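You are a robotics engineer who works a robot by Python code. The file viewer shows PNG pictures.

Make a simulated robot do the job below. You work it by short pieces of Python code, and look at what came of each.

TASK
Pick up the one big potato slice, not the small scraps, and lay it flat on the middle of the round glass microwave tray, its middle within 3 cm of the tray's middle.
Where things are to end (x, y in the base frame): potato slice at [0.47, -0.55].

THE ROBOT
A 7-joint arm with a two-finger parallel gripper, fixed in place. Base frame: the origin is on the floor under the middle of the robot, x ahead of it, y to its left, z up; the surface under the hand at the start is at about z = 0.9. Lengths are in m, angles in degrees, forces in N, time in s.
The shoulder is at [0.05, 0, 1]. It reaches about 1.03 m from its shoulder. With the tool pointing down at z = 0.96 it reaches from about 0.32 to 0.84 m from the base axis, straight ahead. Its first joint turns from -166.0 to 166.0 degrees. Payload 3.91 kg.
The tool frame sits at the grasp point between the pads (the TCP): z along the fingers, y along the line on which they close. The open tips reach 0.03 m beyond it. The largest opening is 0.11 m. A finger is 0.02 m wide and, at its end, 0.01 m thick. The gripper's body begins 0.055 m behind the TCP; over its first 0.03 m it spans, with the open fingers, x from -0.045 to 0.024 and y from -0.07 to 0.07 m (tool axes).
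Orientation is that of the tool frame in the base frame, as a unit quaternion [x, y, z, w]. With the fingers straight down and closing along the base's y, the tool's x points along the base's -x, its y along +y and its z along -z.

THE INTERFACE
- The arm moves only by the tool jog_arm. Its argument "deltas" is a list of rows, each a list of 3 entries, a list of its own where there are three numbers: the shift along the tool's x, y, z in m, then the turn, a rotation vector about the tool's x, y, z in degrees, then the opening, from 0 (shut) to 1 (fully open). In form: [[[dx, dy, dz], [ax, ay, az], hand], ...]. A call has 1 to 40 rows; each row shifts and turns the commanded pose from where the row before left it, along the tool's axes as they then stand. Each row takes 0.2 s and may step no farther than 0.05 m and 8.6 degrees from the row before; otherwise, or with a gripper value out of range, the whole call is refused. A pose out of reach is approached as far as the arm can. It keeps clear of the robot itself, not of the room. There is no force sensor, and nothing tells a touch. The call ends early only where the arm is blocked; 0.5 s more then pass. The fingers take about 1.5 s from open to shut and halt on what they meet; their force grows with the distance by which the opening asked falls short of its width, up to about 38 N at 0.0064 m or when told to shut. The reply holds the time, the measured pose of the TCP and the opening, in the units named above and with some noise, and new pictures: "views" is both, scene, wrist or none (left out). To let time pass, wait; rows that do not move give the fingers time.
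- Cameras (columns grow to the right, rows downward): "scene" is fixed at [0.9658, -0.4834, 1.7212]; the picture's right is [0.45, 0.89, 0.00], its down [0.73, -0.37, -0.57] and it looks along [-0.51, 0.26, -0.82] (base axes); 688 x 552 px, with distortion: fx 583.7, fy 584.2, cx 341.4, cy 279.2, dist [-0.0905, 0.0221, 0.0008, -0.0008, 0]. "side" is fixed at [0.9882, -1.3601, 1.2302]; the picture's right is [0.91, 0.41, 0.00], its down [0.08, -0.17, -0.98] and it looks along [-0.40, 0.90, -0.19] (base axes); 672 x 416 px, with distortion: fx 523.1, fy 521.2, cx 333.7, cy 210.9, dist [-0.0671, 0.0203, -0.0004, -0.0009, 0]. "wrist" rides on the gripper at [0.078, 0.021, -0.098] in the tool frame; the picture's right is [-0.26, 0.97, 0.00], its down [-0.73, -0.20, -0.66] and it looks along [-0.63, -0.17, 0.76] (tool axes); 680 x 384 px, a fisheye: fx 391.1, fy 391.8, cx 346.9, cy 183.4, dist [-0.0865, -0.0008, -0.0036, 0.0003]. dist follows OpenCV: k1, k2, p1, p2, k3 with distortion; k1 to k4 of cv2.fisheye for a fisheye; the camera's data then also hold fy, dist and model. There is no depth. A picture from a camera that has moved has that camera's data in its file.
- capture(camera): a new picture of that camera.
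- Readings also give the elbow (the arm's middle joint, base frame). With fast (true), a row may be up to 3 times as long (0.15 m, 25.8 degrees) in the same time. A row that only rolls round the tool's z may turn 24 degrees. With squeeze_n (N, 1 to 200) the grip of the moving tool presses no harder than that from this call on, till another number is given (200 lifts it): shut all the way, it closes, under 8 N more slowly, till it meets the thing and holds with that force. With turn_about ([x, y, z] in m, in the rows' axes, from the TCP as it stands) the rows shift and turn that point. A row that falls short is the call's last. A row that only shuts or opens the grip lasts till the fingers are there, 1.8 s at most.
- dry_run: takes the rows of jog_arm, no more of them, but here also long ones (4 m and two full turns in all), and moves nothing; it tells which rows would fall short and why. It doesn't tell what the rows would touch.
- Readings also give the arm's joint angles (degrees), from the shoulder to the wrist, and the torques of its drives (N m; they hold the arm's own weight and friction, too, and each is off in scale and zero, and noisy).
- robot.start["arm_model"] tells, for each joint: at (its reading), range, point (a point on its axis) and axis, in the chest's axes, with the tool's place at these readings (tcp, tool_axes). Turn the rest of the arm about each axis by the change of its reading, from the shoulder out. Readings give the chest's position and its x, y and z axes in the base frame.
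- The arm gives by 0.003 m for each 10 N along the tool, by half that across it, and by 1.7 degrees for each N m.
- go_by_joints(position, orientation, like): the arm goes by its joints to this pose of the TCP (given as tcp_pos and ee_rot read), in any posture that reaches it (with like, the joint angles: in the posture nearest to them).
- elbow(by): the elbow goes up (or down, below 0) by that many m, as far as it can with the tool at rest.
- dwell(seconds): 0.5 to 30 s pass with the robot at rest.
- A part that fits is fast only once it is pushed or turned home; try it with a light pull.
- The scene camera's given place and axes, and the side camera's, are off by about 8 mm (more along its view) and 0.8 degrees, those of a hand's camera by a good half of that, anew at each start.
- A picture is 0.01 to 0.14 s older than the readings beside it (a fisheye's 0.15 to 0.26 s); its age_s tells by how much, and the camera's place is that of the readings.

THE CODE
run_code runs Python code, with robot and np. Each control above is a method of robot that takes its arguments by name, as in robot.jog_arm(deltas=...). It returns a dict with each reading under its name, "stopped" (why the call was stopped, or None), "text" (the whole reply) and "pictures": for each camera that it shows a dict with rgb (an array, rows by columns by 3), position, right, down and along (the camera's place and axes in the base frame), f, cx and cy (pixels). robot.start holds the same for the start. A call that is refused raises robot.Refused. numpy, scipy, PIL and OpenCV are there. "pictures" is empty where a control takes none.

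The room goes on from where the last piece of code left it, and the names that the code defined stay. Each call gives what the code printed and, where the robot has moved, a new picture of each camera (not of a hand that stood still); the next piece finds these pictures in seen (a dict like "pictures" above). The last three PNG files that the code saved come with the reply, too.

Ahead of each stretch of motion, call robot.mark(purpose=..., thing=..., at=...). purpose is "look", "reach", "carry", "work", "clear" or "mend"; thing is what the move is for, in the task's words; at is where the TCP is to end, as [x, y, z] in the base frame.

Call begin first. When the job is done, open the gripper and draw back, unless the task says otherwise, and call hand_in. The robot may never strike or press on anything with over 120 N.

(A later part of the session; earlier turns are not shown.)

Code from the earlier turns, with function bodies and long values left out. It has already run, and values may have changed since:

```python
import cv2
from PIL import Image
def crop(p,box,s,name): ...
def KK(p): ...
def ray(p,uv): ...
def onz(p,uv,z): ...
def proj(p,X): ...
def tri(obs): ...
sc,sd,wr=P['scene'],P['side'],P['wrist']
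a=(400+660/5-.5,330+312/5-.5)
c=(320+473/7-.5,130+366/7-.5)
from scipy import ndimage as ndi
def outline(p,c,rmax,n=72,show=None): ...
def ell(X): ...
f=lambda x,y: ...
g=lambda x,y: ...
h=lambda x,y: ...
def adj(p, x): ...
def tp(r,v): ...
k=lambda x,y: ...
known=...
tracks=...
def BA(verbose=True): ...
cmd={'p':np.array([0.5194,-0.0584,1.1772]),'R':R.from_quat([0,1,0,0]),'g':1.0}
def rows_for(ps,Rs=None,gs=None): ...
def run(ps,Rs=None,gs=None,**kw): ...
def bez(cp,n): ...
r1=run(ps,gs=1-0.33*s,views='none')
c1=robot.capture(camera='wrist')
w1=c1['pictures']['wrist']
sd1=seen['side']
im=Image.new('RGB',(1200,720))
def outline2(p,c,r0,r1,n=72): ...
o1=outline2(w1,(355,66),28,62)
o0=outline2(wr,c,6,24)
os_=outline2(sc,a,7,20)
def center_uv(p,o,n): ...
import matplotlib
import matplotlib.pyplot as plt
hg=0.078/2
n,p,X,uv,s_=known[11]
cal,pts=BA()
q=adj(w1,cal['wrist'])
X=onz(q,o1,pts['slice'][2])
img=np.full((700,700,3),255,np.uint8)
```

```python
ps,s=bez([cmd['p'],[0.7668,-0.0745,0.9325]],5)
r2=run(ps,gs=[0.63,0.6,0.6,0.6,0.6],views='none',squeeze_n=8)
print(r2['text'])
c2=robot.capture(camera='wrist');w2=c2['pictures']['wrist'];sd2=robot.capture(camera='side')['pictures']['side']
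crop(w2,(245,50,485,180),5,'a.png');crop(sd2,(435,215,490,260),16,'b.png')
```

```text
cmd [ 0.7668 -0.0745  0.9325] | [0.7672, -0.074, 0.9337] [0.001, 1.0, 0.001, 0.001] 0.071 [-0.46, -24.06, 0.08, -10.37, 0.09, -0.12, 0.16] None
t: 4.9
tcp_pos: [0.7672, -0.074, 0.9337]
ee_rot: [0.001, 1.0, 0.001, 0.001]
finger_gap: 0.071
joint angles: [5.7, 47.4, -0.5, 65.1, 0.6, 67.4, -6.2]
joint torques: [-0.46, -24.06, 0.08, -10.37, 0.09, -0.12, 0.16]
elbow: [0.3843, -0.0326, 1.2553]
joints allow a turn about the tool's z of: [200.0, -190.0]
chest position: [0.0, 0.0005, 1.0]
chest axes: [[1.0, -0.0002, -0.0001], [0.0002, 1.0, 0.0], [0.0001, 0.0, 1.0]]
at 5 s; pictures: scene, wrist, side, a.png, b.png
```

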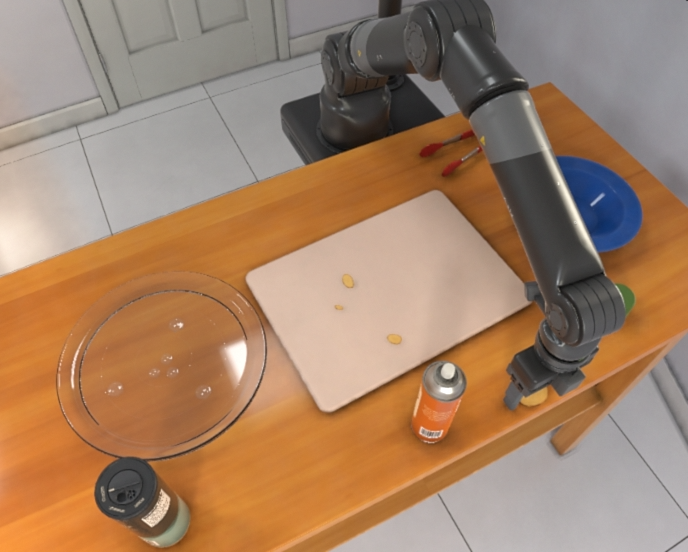

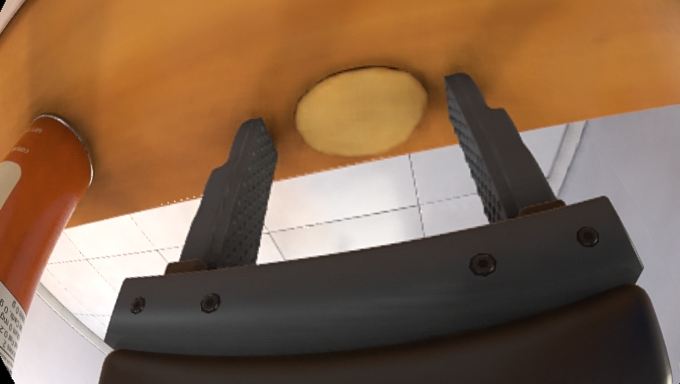

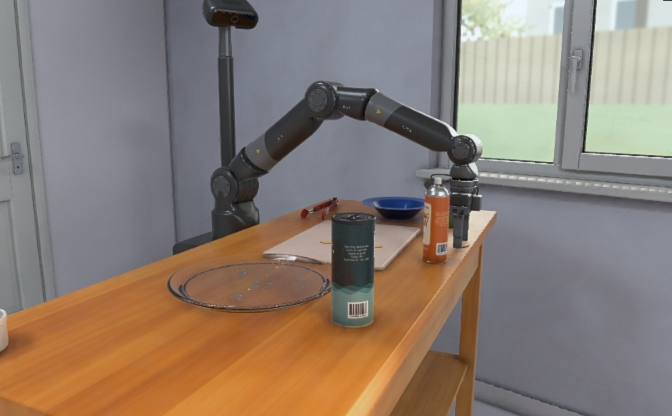

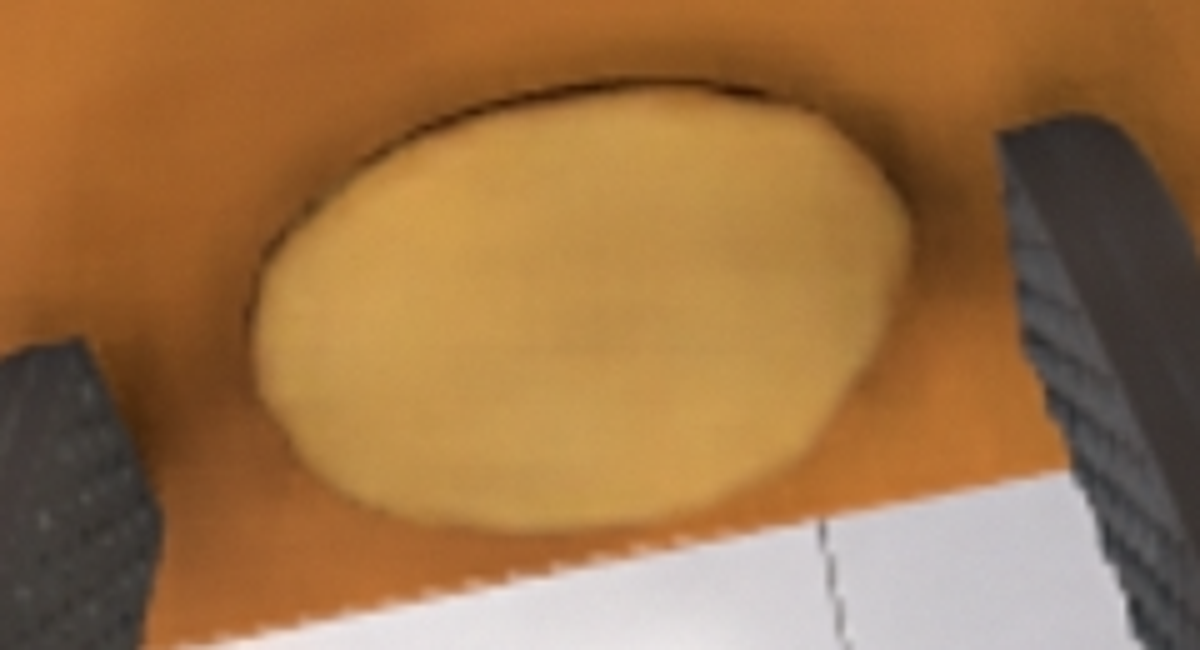

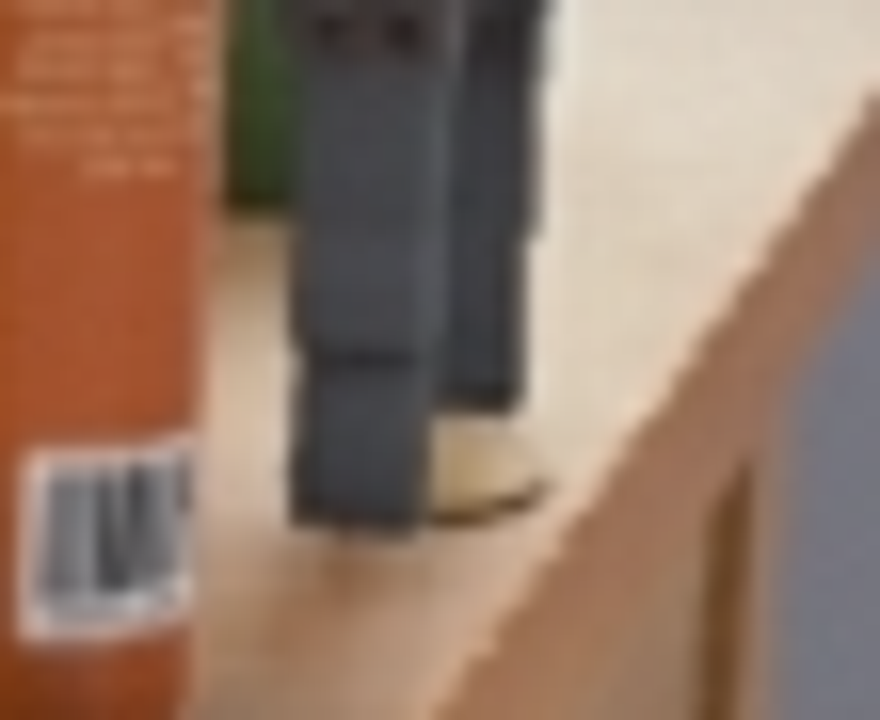

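```python
t0=np.array(r2['joint torques'])
for z in (0.9295,0.928,0.9265):
    r3=run([[0.7668,-0.0745,z]],views='none')
    dt=np.array(r3['joint torques'])-t0;print(dt)
    if dt[1]>1.2 and dt[3]>0.5: break
w3=robot.capture(camera='wrist')['pictures']['wrist'];sd3=robot.capture(camera='side')['pictures']['side']
crop(w3,(245,50,485,180),5,'a.png');crop(sd3,(435,215,490,260),16,'b.png')
```

```text
cmd [ 0.7668 -0.0745  0.9295] | [0.7665, -0.0752, 0.9294] [0.0, 1.0, 0.0, 0.0] 0.0708 [-0.67, -23.57, -0.11, -10.17, -0.03, 0.0, 0.18] None
[-0.21  0.49 -0.19  0.2  -0.12  0.12  0.02]
cmd [ 0.7668 -0.0745  0.928 ] | [0.7666, -0.0755, 0.9294] [0.0, 1.0, 0.0, 0.0] 0.0688 [-0.32, -20.87, 0.1, -8.82, 0.09, -0.3, 0.13] None
[ 0.14  3.19  0.02  1.55  0.   -0.18 -0.03]
at 7 s; pictures: scene, wrist, side, a.png, b.png
```

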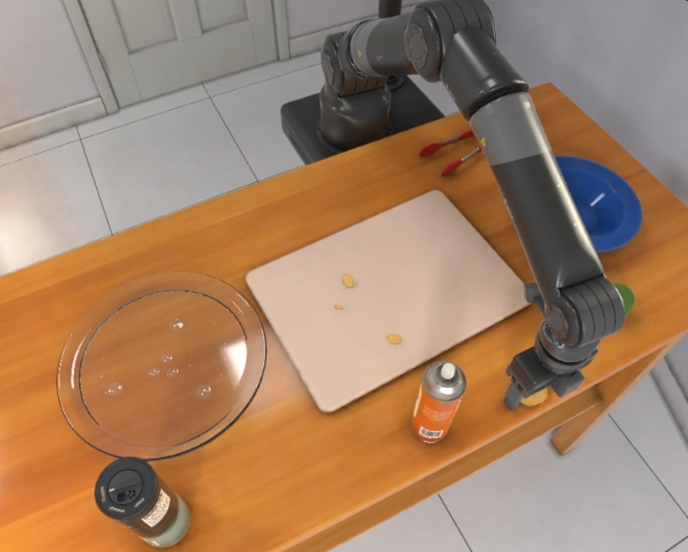

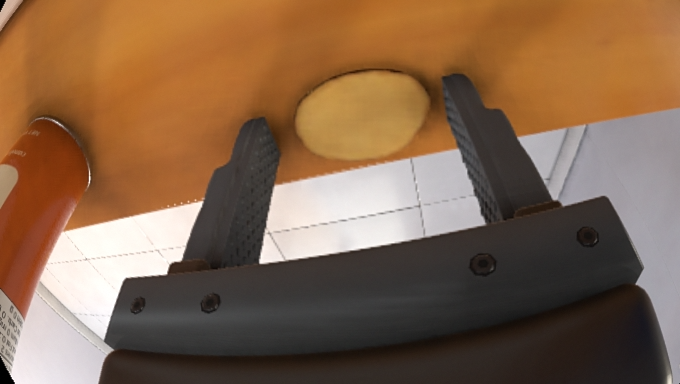

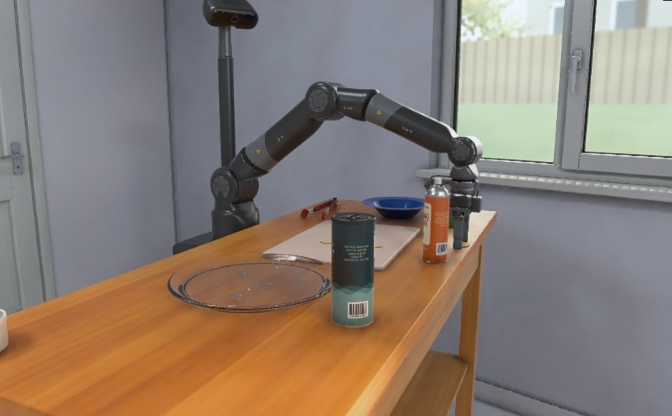

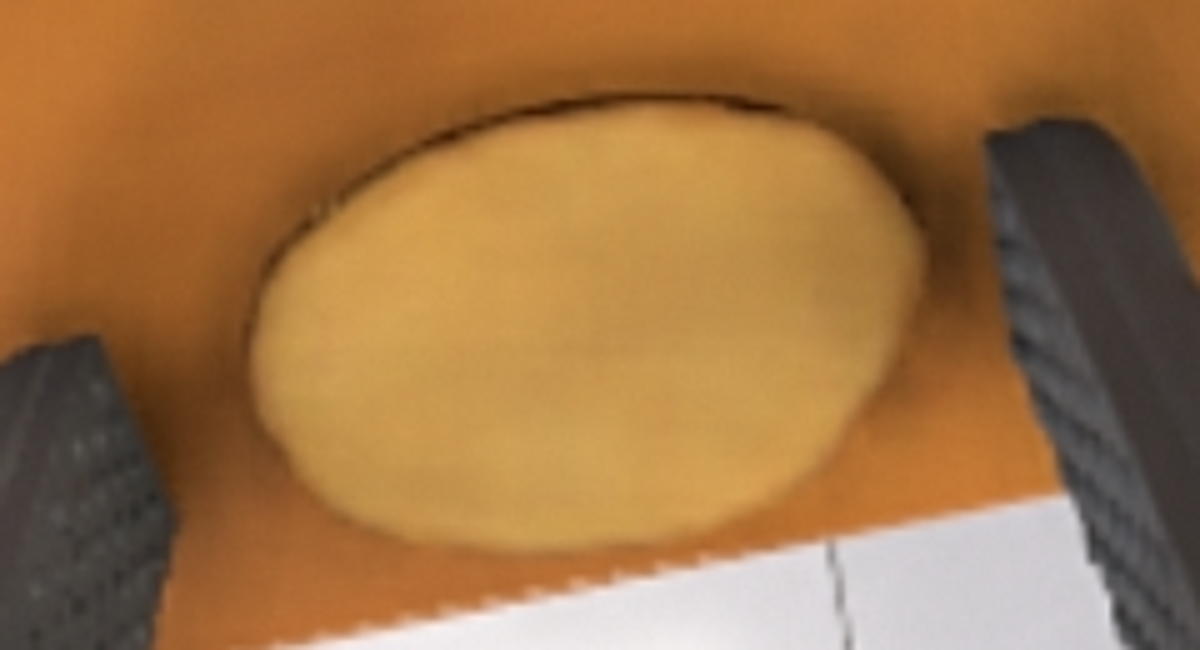

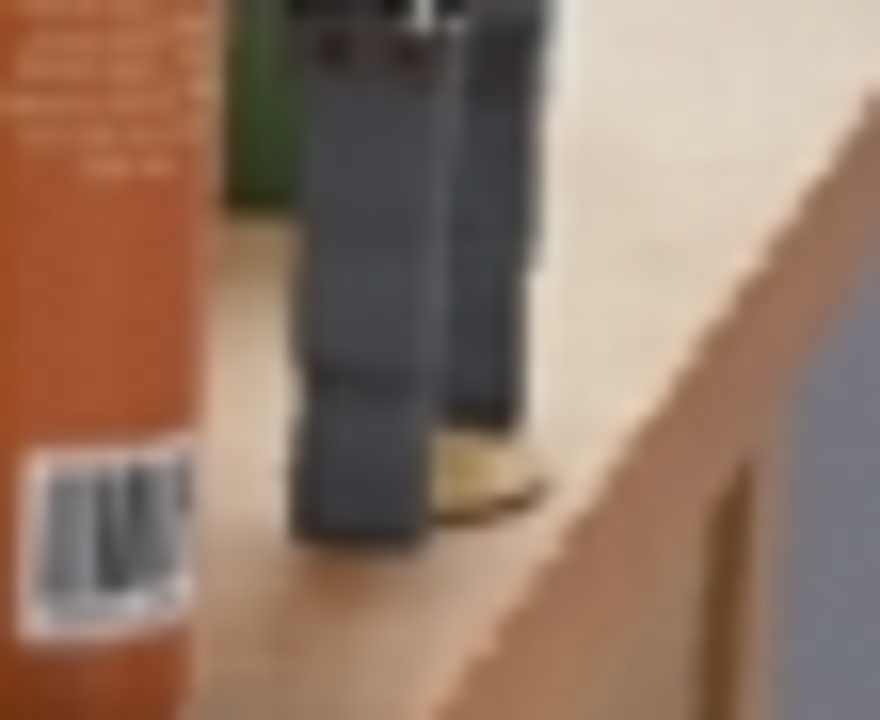

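```python
r4=run([[0.7668,-0.0745,0.9286],[0.7668,-0.0745,0.9286]],gs=[0,0],views='none',squeeze_n=6)
print(r4['t'])
w4=robot.capture(camera='wrist')['pictures']['wrist']
crop(w4,(245,50,485,180),5,'a.png')
```

```text
cmd [ 0.7668 -0.0745  0.9286] | [0.7666, -0.0755, 0.9294] [0.001, 1.0, 0.0, 0.0] 0.0525 [-0.42, -22.37, 0.07, -8.79, 0.09, -0.1, 0.14] None
8.7
at 9 s; pictures: scene, wrist, side, a.png
```

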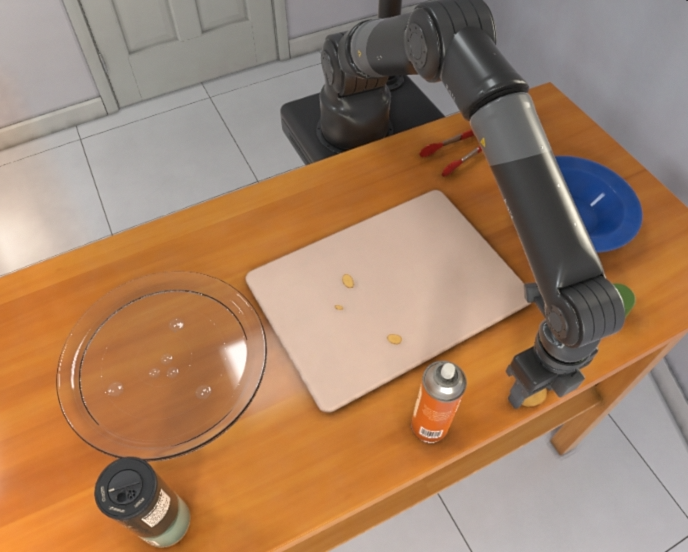

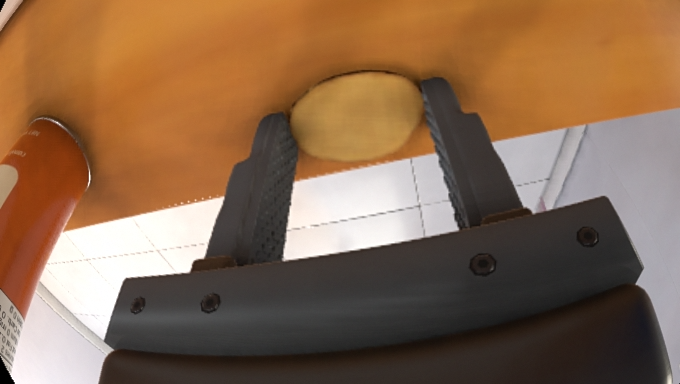

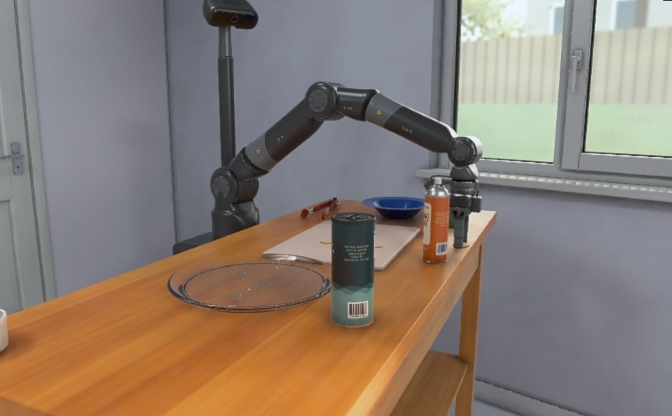

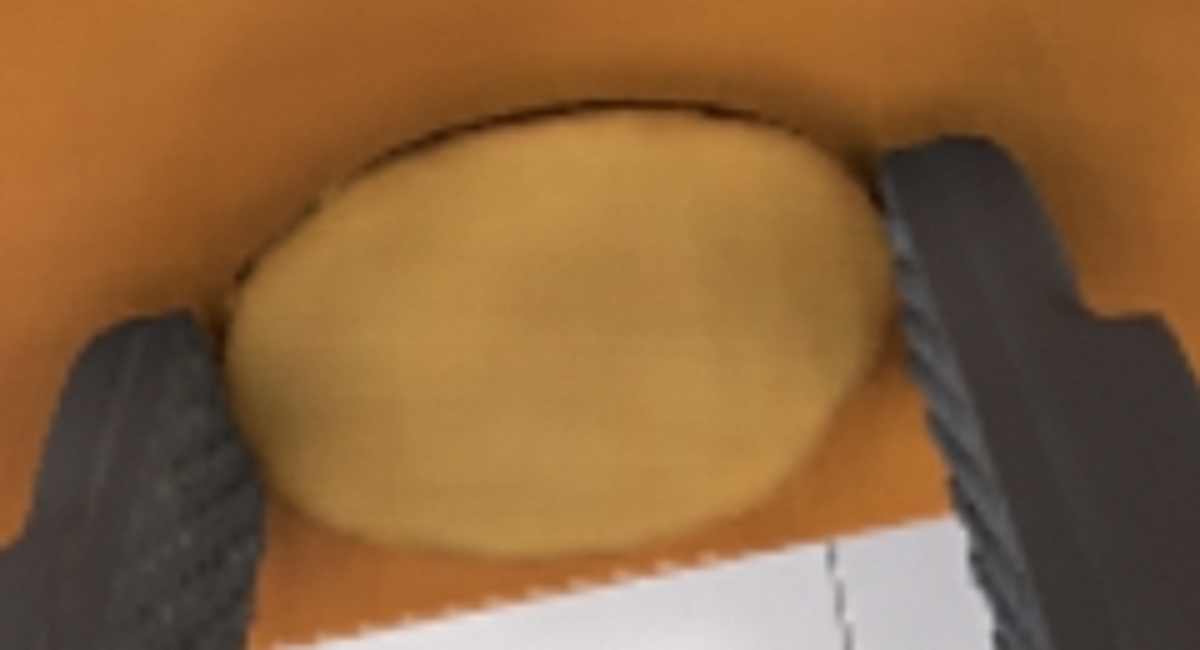

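```python
robot.mark(purpose='carry',thing='big potato slice',at=[0.475,-0.55,0.942])
ps=[[0.7668,-0.0745,0.9315],[0.7662,-0.0745,0.937],[0.763,-0.0745,0.946],[0.756,-0.0747,0.956],[0.747,-0.075,0.964]]
r5=run(ps,views='none')
w5=robot.capture(camera='wrist')['pictures']['wrist'];sd5=robot.capture(camera='side')['pictures']['side']
crop(w5,(245,50,485,180),5,'a.png');crop(sd5,(425,205,480,255),16,'b.png')
```

```text
cmd [ 0.747 -0.075  0.964] | [0.7461, -0.0763, 0.9633] [0.001, 1.0, 0.0, 0.0] 0.0524 [-0.52, -22.89, 0.08, -10.52, 0.04, 0.08, 0.2] None
at 10 s; pictures: scene, wrist, side, a.png, b.png
```

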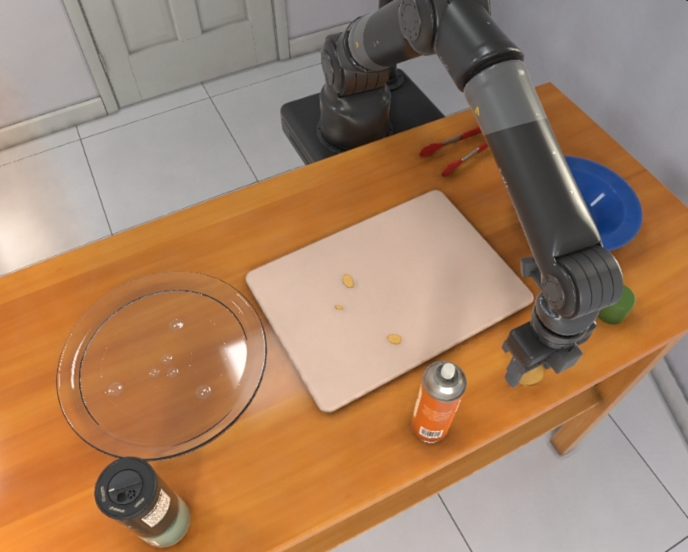

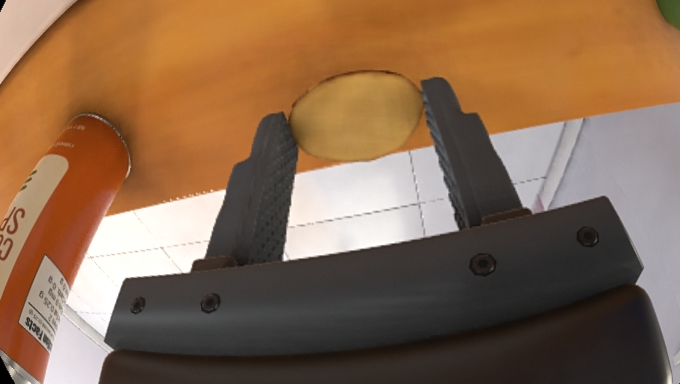

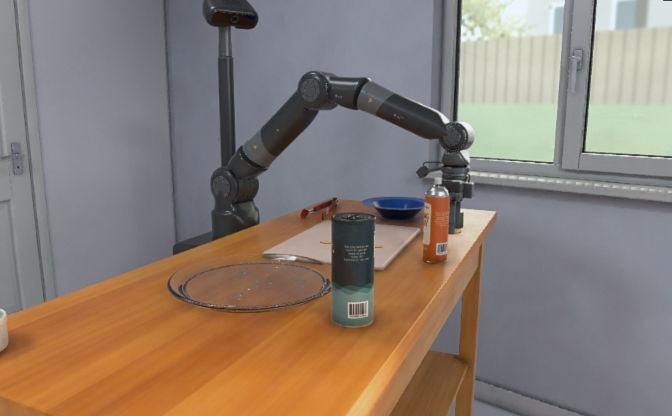

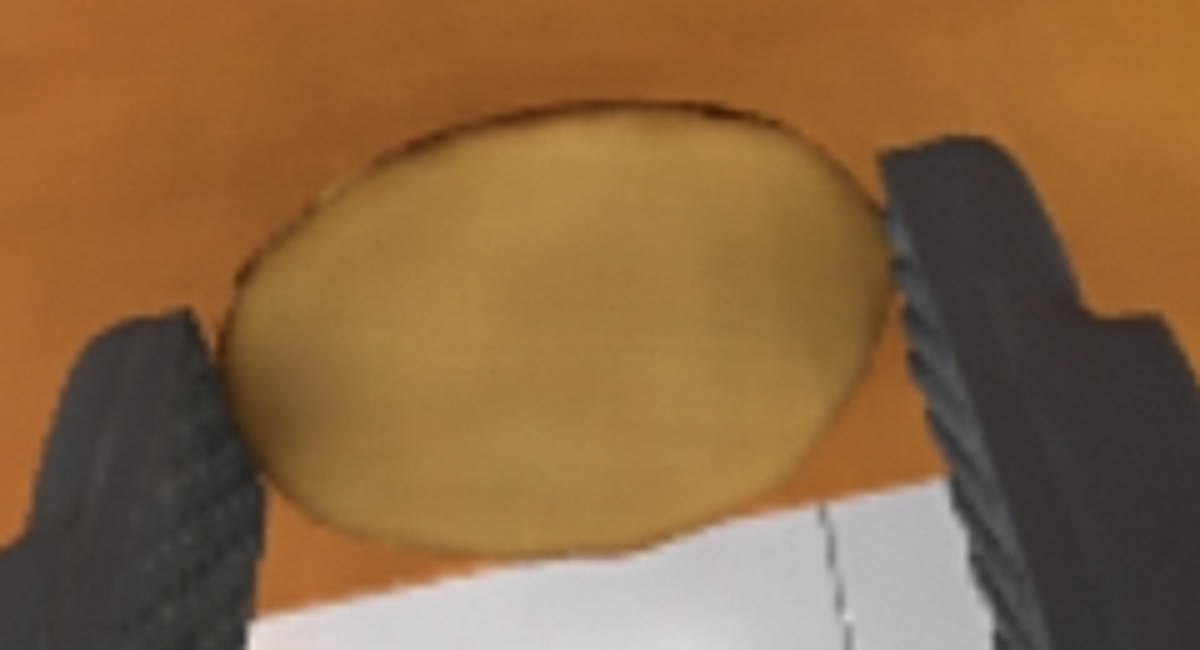

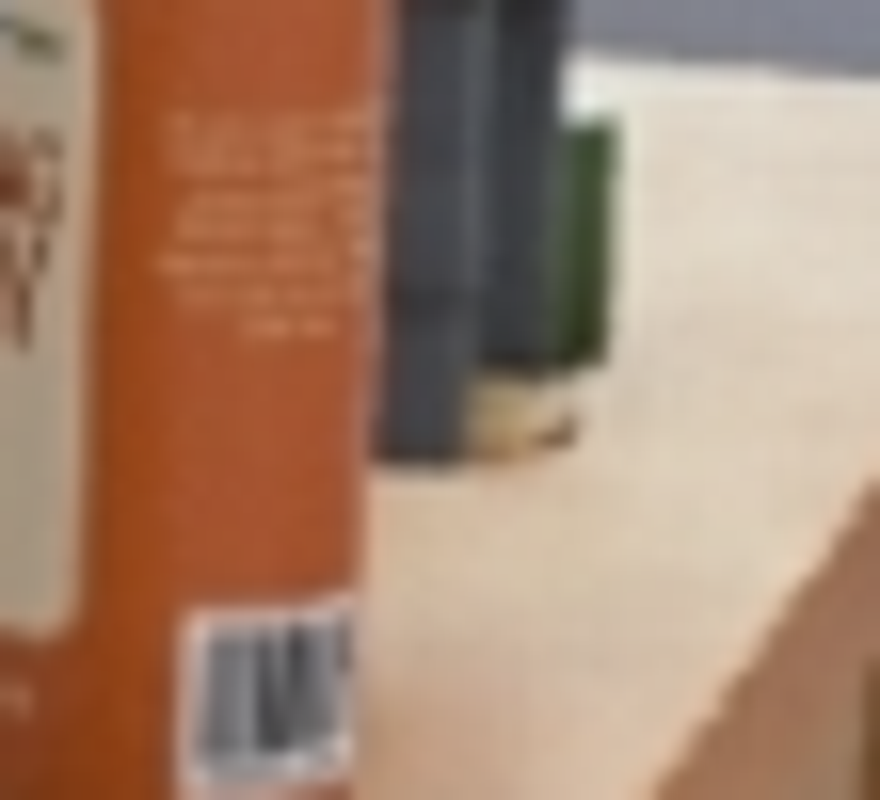

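```python
ps,s=bez([cmd['p'],[0.57,-0.085,1.02],[0.50,-0.36,1.03],[0.476,-0.551,0.98]],20)
print('can clearance',np.min(np.linalg.norm(ps[:,:2]-[0.7426,-0.238],axis=1)), 'max step',np.max(np.linalg.norm(np.diff(ps,axis=0),axis=1)))
d=robot.dry_run(deltas=rows_for(ps)[0]);print(d['text'])
assert 'every row is in reach' in d['text']
r6=run(ps,views='none')
w6=robot.capture(camera='wrist')['pictures']['wrist'];sd6=robot.capture(camera='side')['pictures']['side']
crop(w6,(200,0,520,200),4,'a.png');crop(sd6,(160,220,340,320),6,'b.png')
```

```text
can clearance 0.15596883087908803 max step 0.03934993200994448
every row is in reach
cmd [ 0.476 -0.551  0.98 ] | [0.4758, -0.5506, 0.9808] [0.0, 1.0, 0.001, 0.0] 0.0524 [-0.76, -23.49, -0.91, -9.78, -0.04, -0.09, 0.16] None
at 15 s; pictures: scene, wrist, side, a.png, b.png
```

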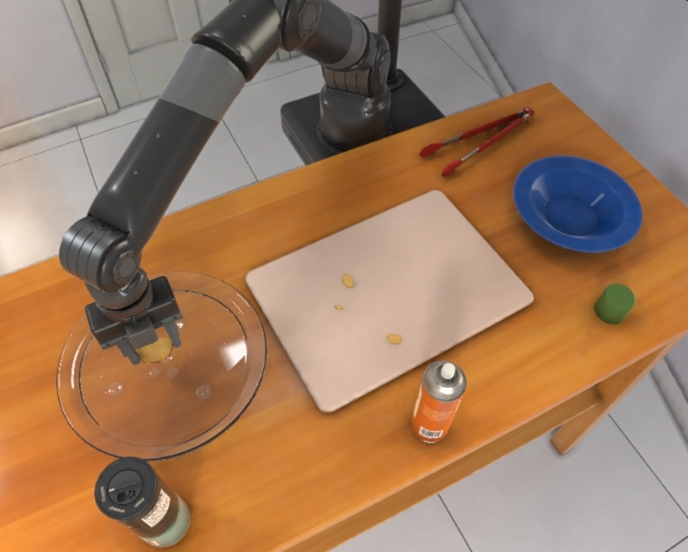

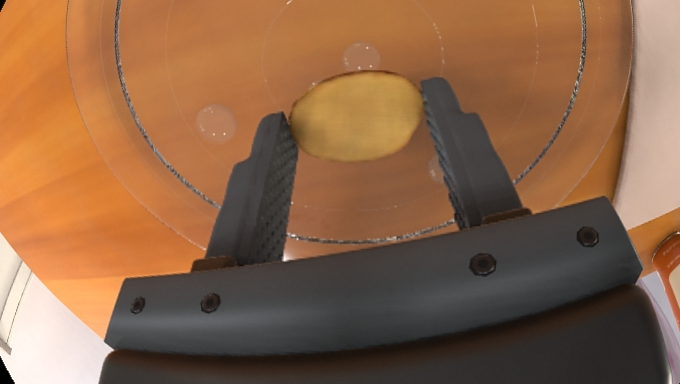

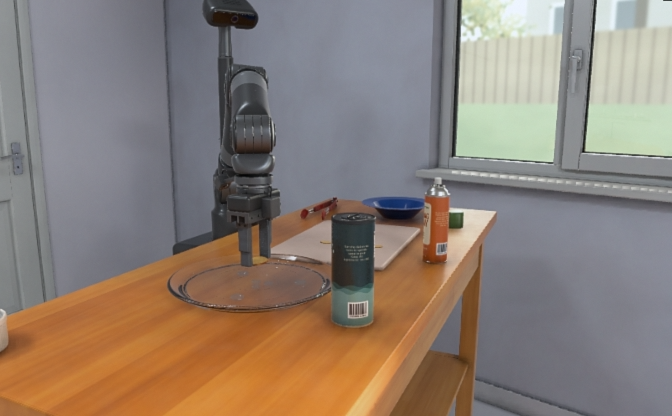

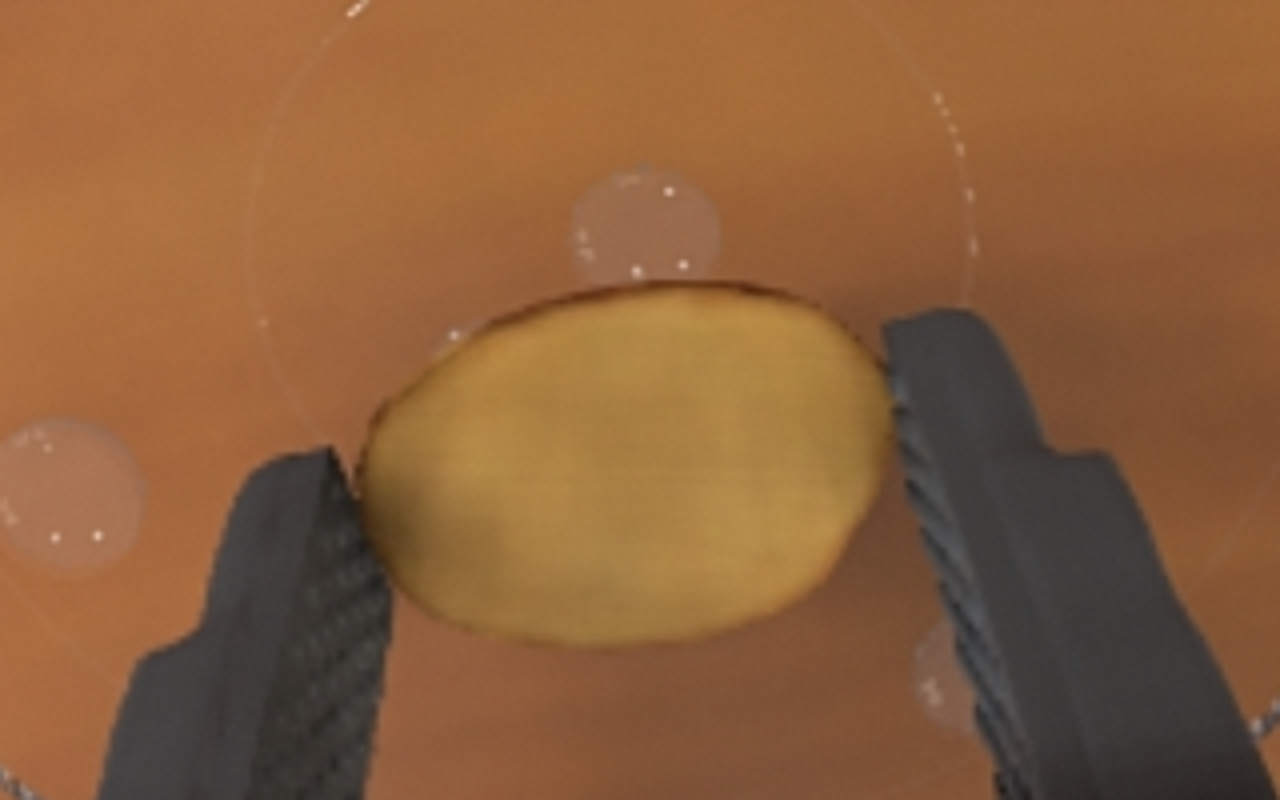

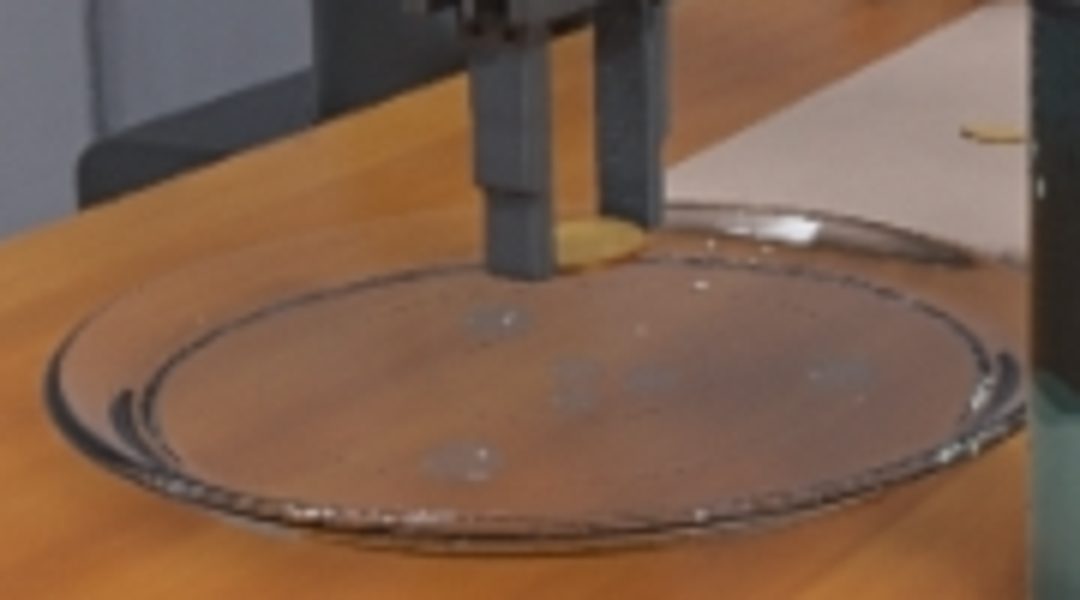

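```python
tracks['f1'].append(('wrist',w6,(200+68/4-.5,497/4-.5)))
tracks['lug']=[('scene',sc,f(508,435)),('wrist',wr,h(106,400)),('wrist',w6,(200+646/4-.5,233/4-.5))]
known.append(('side',sd6,tp(r6,(0,-0.0262-0.007,0.03)),(160+518/6-.5,220+279/6-.5),0.7))
cal,pts=BA()
print('tray',np.mean([pts['f%d'%i] for i in range(3)],0))
def circ(X):
    A=np.c_[2*X[:,:2],np.ones(len(X))];s=np.linalg.lstsq(A,(X[:,:2]**2).sum(1),rcond=None)[0]
    r=np.sqrt(s[2]+s[0]**2+s[1]**2);return np.r_[s[:2],r,np.std(np.linalg.norm(X[:,:2]-s[:2],axis=1))]
q=adj(w6,cal['wrist']);qs=adj(sc,cal['scene'])
ringw=[(118,10),(119,70),(140,130),(180,177),(215,204),(300,238),(360,242),(430,231),(530,167),(560,127),(580,70),(583,10)]
rings=[f(*u) for u in [(540,162),(400,193),(280,270),(190,385),(160,500),(180,615),(232,695),(560,778),(700,705),(828,355),(790,275),(660,181)]]
inw=[(200+x/4-.5,y/4-.5) for x,y in [(355,10),(325,40),(255,190),(262,322),(310,415),(973,245),(960,150),(938,97),(890,35)]]
for z in (0.905,0.91,0.915,0.92): print(z,circ(onz(q,ringw,z)),circ(onz(qs,rings,z)),circ(onz(q,inw,z)))
```

```text
cost 16.853850282995975 90
{'scene': array([-0.0025, -0.0018,  0.0163, -0.0018, -0.0082, -0.0013]), 'side': array([ 0.0054,  0.    ,  0.0093,  0.0006,  0.0028, -0.0028]), 'wrist': array([-0.0046,  0.0026,  0.0011,  0.0007,  0.0003, -0.0054])}
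slice [ 0.768  -0.0736  0.902 ] [0.0007 0.0004 0.0014]
s1 [ 0.6001 -0.2169  0.912 ] [0.0009 0.0009 0.0016]
s2 [ 0.5102 -0.268   0.9119] [0.0009 0.001  0.0016]
can [ 0.7426 -0.2384  1.0842] [0.0012 0.0017 0.002 ]
f0 [ 0.4185 -0.5124  0.9082] [0.001  0.0011 0.0014]
f1 [ 0.4848 -0.6295  0.9079] [0.0007 0.0007 0.0012]
f2 [ 0.5481 -0.5114  0.9085] [0.001  0.0011 0.0013]
lug [ 0.4703 -0.5459  0.9078] [0.0007 0.0004 0.0014]
[-0.3 -0.7 -0.1  0.8 -1.7 -0.7 -1.3  0.  -1.1 -0.2 -0.6  0.6  1.4 -0.4
  0.5 -0.1  1.2  1.1  0.7 -0.2  0.8  0.3 -0.6 -0.4 -0.1 -0.6 -0.1  0.
 -0.4  0.2  1.  -0.  -0.3  0.1  0.2  0.1 -0.2 -0.1  0.4  0.2 -0.3 -0.1
 -0.2 -0.2  0.4  0.1  0.2 -0.2 -0.   0.4 -0.3  0.2  0.8 -0.4  0.5  0.2
  0.4  0.2 -0.5  0.  -0.   0.   0.3  0.  -0.2 -0.2 -1.2  0.4 -0.1 -0.4
  0.4  0. ]
tray [ 0.4838 -0.5511  0.9082]
0.905 [ 0.4736 -0.5517  0.1287  0.0006] [ 0.4744 -0.5492  0.1323  0.0018] [ 0.4739 -0.551   0.0441  0.0001]
0.91 [ 0.4715 -0.5512  0.125   0.0006] [ 0.4774 -0.5488  0.1315  0.0018] [ 0.4718 -0.5505  0.0428  0.0001]
0.915 [ 0.4694 -0.5507  0.1213  0.0006] [ 0.4804 -0.5484  0.1307  0.0018] [ 0.4697 -0.55    0.0416  0.0001]
0.92 [ 0.4673 -0.5502  0.1176  0.0005] [ 0.4834 -0.5479  0.1298  0.0018] [ 0.4676 -0.5495  0.0403  0.0001]
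at 15 s; pictures: none, as the robot has not moved
```

```python
rimw=[(67,20),(70,75),(88,140),(120,190),(160,228),(633,30),(630,85),(612,150),(590,185)]
rims=[f(*u) for u in [(560,85),(400,105),(250,190),(125,340),(66,520),(85,650),(160,760),(260,815),(480,838),(620,798),(780,685),(875,550),(906,400),(885,285),(800,165),(690,103)]]
qd=adj(sd,cal['side'])
rimd=[g(*u) for u in [(70,220),(100,268),(200,308),(380,328),(560,308),(680,268)]]
for z in (0.905,0.91,0.915,0.92,0.925): print(z,circ(onz(q,rimw,z)),circ(onz(qs,rims,z)),circ(onz(qd,rimd,z)))
def enh(p,box,s,name):
    a_=p['rgb'][box[1]:box[3],box[0]:box[2]].astype(np.float32)
    a_=cv2.resize(a_,None,fx=s,fy=s,interpolation=cv2.INTER_CUBIC)
    m=cv2.GaussianBlur(a_,(0,0),12*s)
    Image.fromarray(np.clip(m+(a_-m)*2.5,0,255).astype(np.uint8)).save(name)
ws=np.mean([robot.capture(camera='wrist')['pictures']['wrist']['rgb'] for _ in range(3)],0)
ss=np.mean([robot.capture(camera='side')['pictures']['side']['rgb'] for _ in range(5)],0)
enh({'rgb':ws},(40,0,660,290),2,'a.png');enh({'rgb':ss},(160,245,340,320),7,'b.png');enh(sc,(50,262,280,470),4,'c.png')
```

```text
0.905 [ 0.4937 -0.5545  0.1758  0.0017] [ 0.4618 -0.5513  0.1632  0.0015] [ 0.4573 -0.5311  0.1597  0.002 ]
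0.91 [ 0.491  -0.5539  0.1707  0.0016] [ 0.4649 -0.5509  0.1622  0.0015] [ 0.4655 -0.5437  0.1572  0.002 ]
0.915 [ 0.4884 -0.5533  0.1656  0.0016] [ 0.468  -0.5504  0.1612  0.0015] [ 0.4737 -0.5564  0.1548  0.002 ]
0.92 [ 0.4857 -0.5527  0.1606  0.0015] [ 0.471  -0.55    0.1601  0.0015] [ 0.4819 -0.5691  0.1523  0.0019]
0.925 [ 0.483  -0.5521  0.1555  0.0015] [ 0.4741 -0.5496  0.1591  0.0014] [ 0.4902 -0.5817  0.1498  0.0019]
at 15 s; pictures: a.png, b.png, c.png
```

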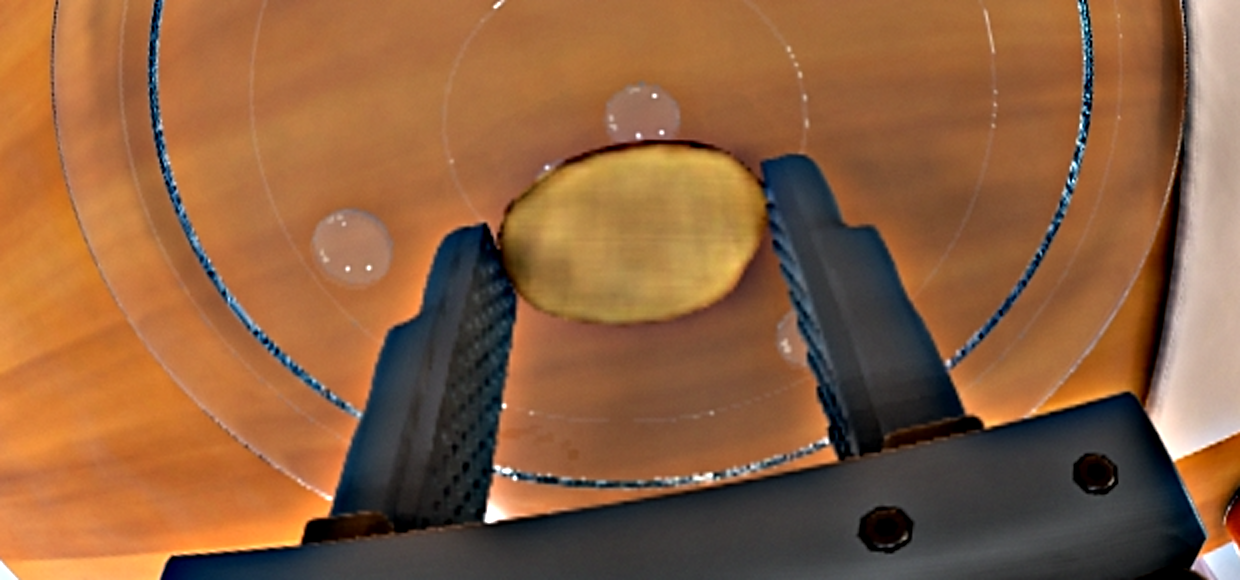

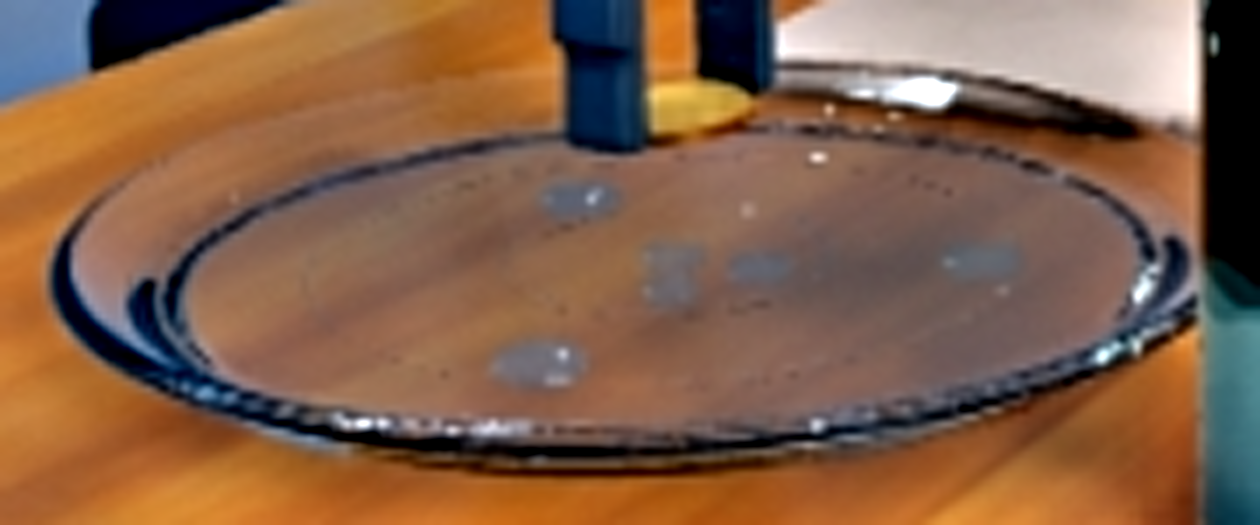

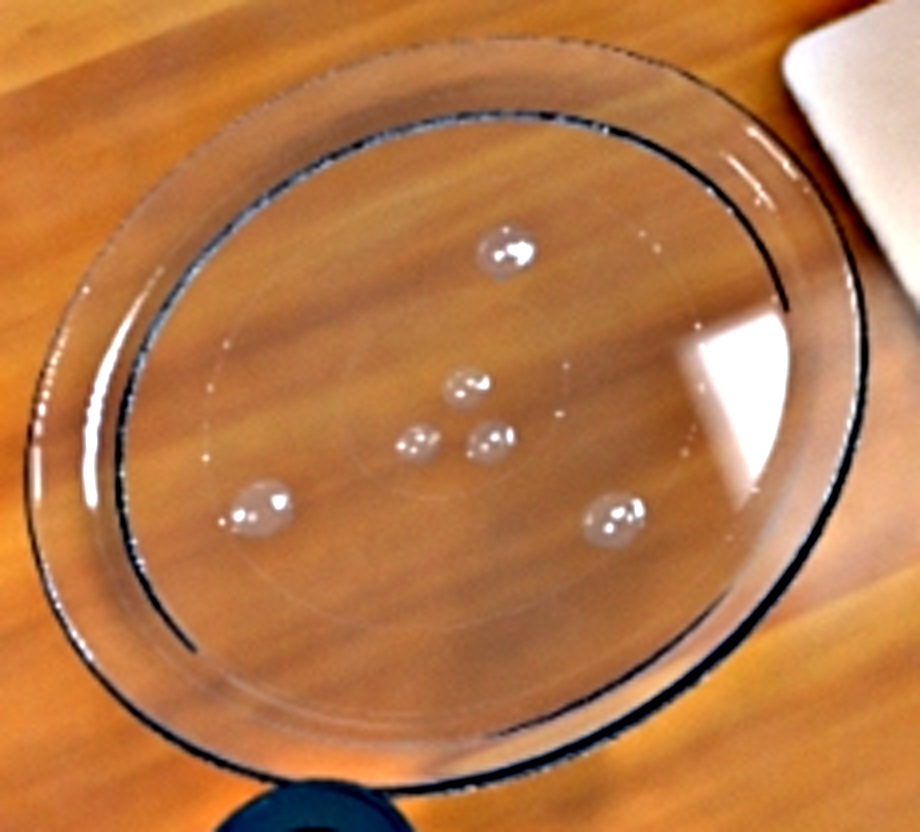

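```python
robot.mark(purpose='carry',thing='big potato slice',at=[0.472,-0.551,0.942])
ps,s=bez([cmd['p'],[0.472,-0.551,0.965],[0.472,-0.551,0.947]],5)
r7=run(ps,views='none');t0=np.array(r7['joint torques'])
for z in (0.9448,0.943,0.9412,0.9394,0.9376):
    r8=run([[0.472,-0.551,z]],views='none')
    dt=np.array(r8['joint torques'])-t0;print(dt)
    if dt[1]>0.9 or r8['tcp_pos'][2]-z>0.002: break
w8=robot.capture(camera='wrist')['pictures']['wrist'];sd8=robot.capture(camera='side')['pictures']['side']
crop(w8,(200,0,520,200),4,'a.png');crop(sd8,(210,240,310,310),10,'b.png')
```

```text
cmd [ 0.472 -0.551  0.947] | [0.4713, -0.5525, 0.9465] [0.001, 1.0, 0.0, 0.0] 0.0524 [-0.57, -23.72, -0.98, -9.93, 0.02, -0.1, 0.21] None
cmd [ 0.472  -0.551   0.9448] | [0.4718, -0.5517, 0.9452] [0.001, 1.0, 0.0, 0.0] 0.0524 [-0.17, -23.51, -0.81, -9.68, 0.09, -0.11, 0.12] None
[ 0.4   0.21  0.17  0.25  0.07 -0.01 -0.09]
cmd [ 0.472 -0.551  0.943] | [0.472, -0.5512, 0.9427] [0.001, 1.0, 0.0, 0.0] 0.0524 [-0.29, -23.06, -0.86, -9.76, 0.07, -0.11, 0.13] None
[ 0.28  0.66  0.12  0.17  0.05 -0.01 -0.08]
cmd [ 0.472  -0.551   0.9412] | [0.4722, -0.5514, 0.9403] [0.001, 1.0, 0.0, 0.0] 0.0524 [-0.32, -23.41, -0.81, -9.76, 0.1, -0.1, 0.13] None
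[ 0.25  0.31  0.17  0.17  0.08  0.   -0.08]
cmd [ 0.472  -0.551   0.9394] | [0.471, -0.5507, 0.941] [0.0, 1.0, 0.0, 0.0] 0.0524 [0.07, -21.19, -0.43, -8.72, 0.09, 0.11, 0.06] None
[ 0.64  2.53  0.55  1.21  0.07  0.21 -0.15]
at 18 s; pictures: scene, wrist, side, a.png, b.png
```

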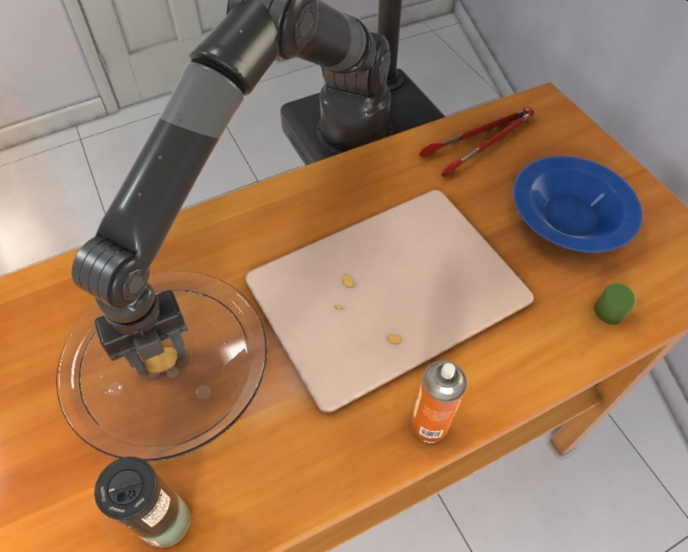

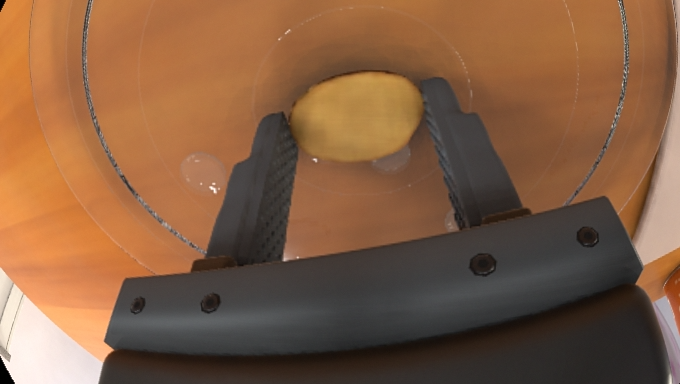

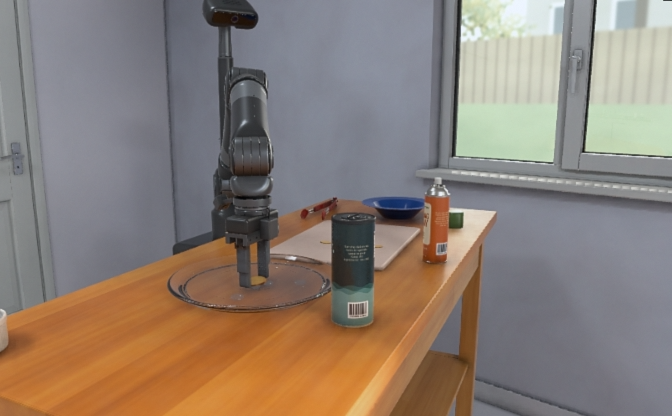

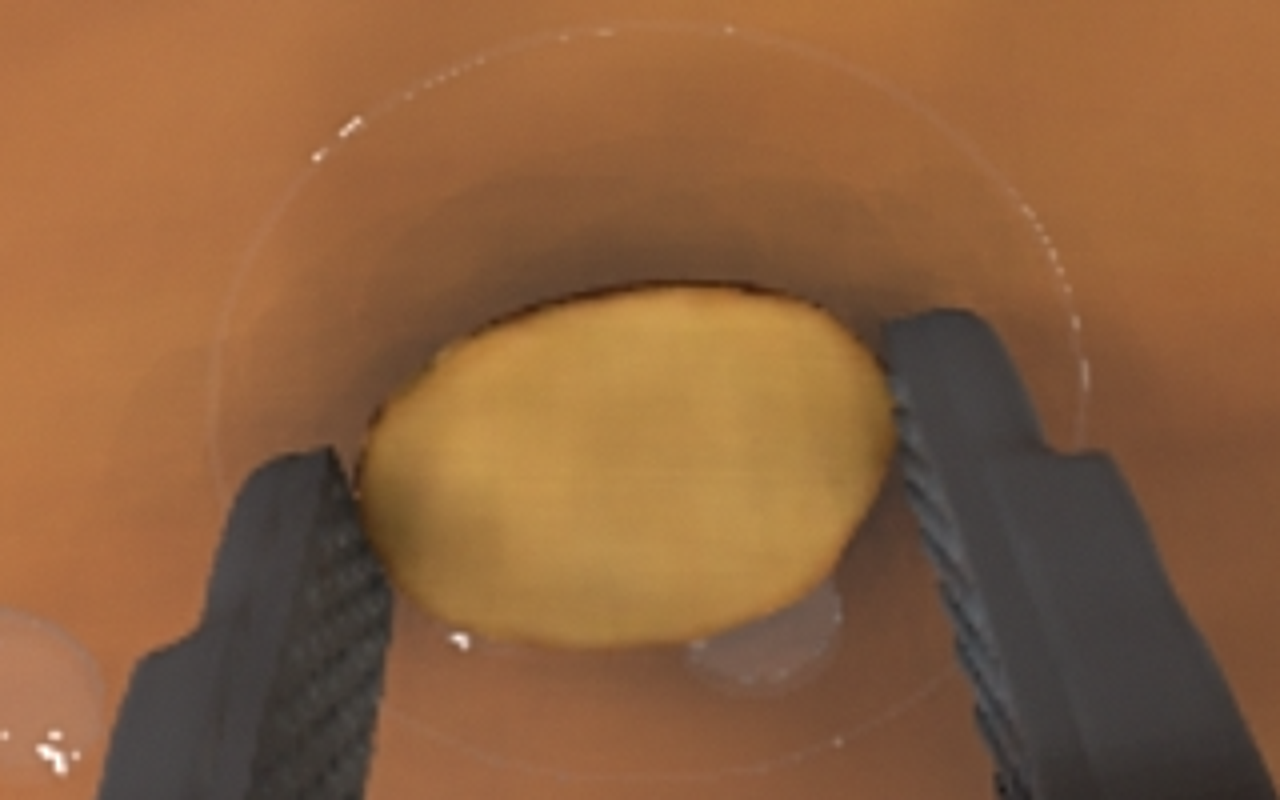

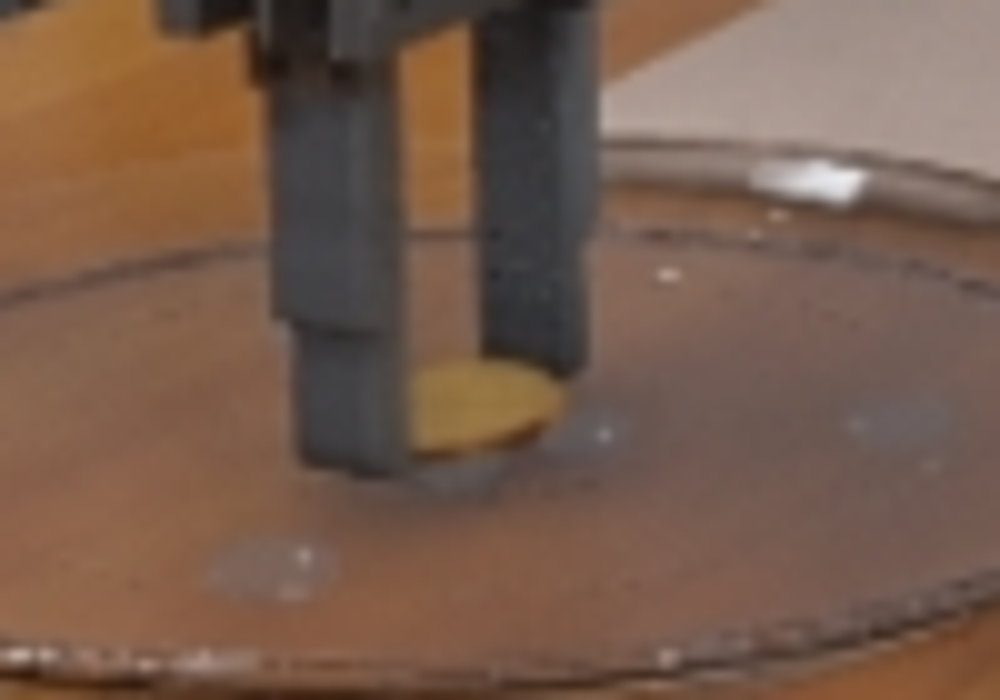

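```python
robot.mark(purpose='clear',thing='big potato slice',at=[0.472,-0.551,1.07])
r9=run([[0.472,-0.551,0.941],[0.472,-0.551,0.941]],gs=[0.68,0.68],views='none')
assert r9['finger_gap']>0.06
ps,s=bez([cmd['p'],[0.472,-0.551,1.07]],7)
r10=run(ps,gs=[0.72,0.85,1,1,1,1,1],views='none')
w10=robot.capture(camera='wrist')['pictures']['wrist'];sd10=robot.capture(camera='side')['pictures']['side'];sc10=robot.capture(camera='scene')['pictures']['scene']
crop(sc10,(40,250,290,480),4,'a.png');crop(sd10,(200,245,320,315),9,'b.png')
```

```text
cmd [ 0.472 -0.551  0.941] | [0.471, -0.5507, 0.9411] [0.0, 1.0, 0.001, 0.0] 0.0745 [-0.33, -22.77, -0.65, -9.42, 0.08, -0.07, 0.14] None
cmd [ 0.472 -0.551  1.07 ] | [0.4709, -0.5507, 1.0692] [0.001, 1.0, 0.0, 0.0] 0.1098 [-0.25, -22.12, -0.58, -10.58, 0.01, 0.06, 0.16] None
at 20 s; pictures: scene, wrist, side, a.png, b.png
```

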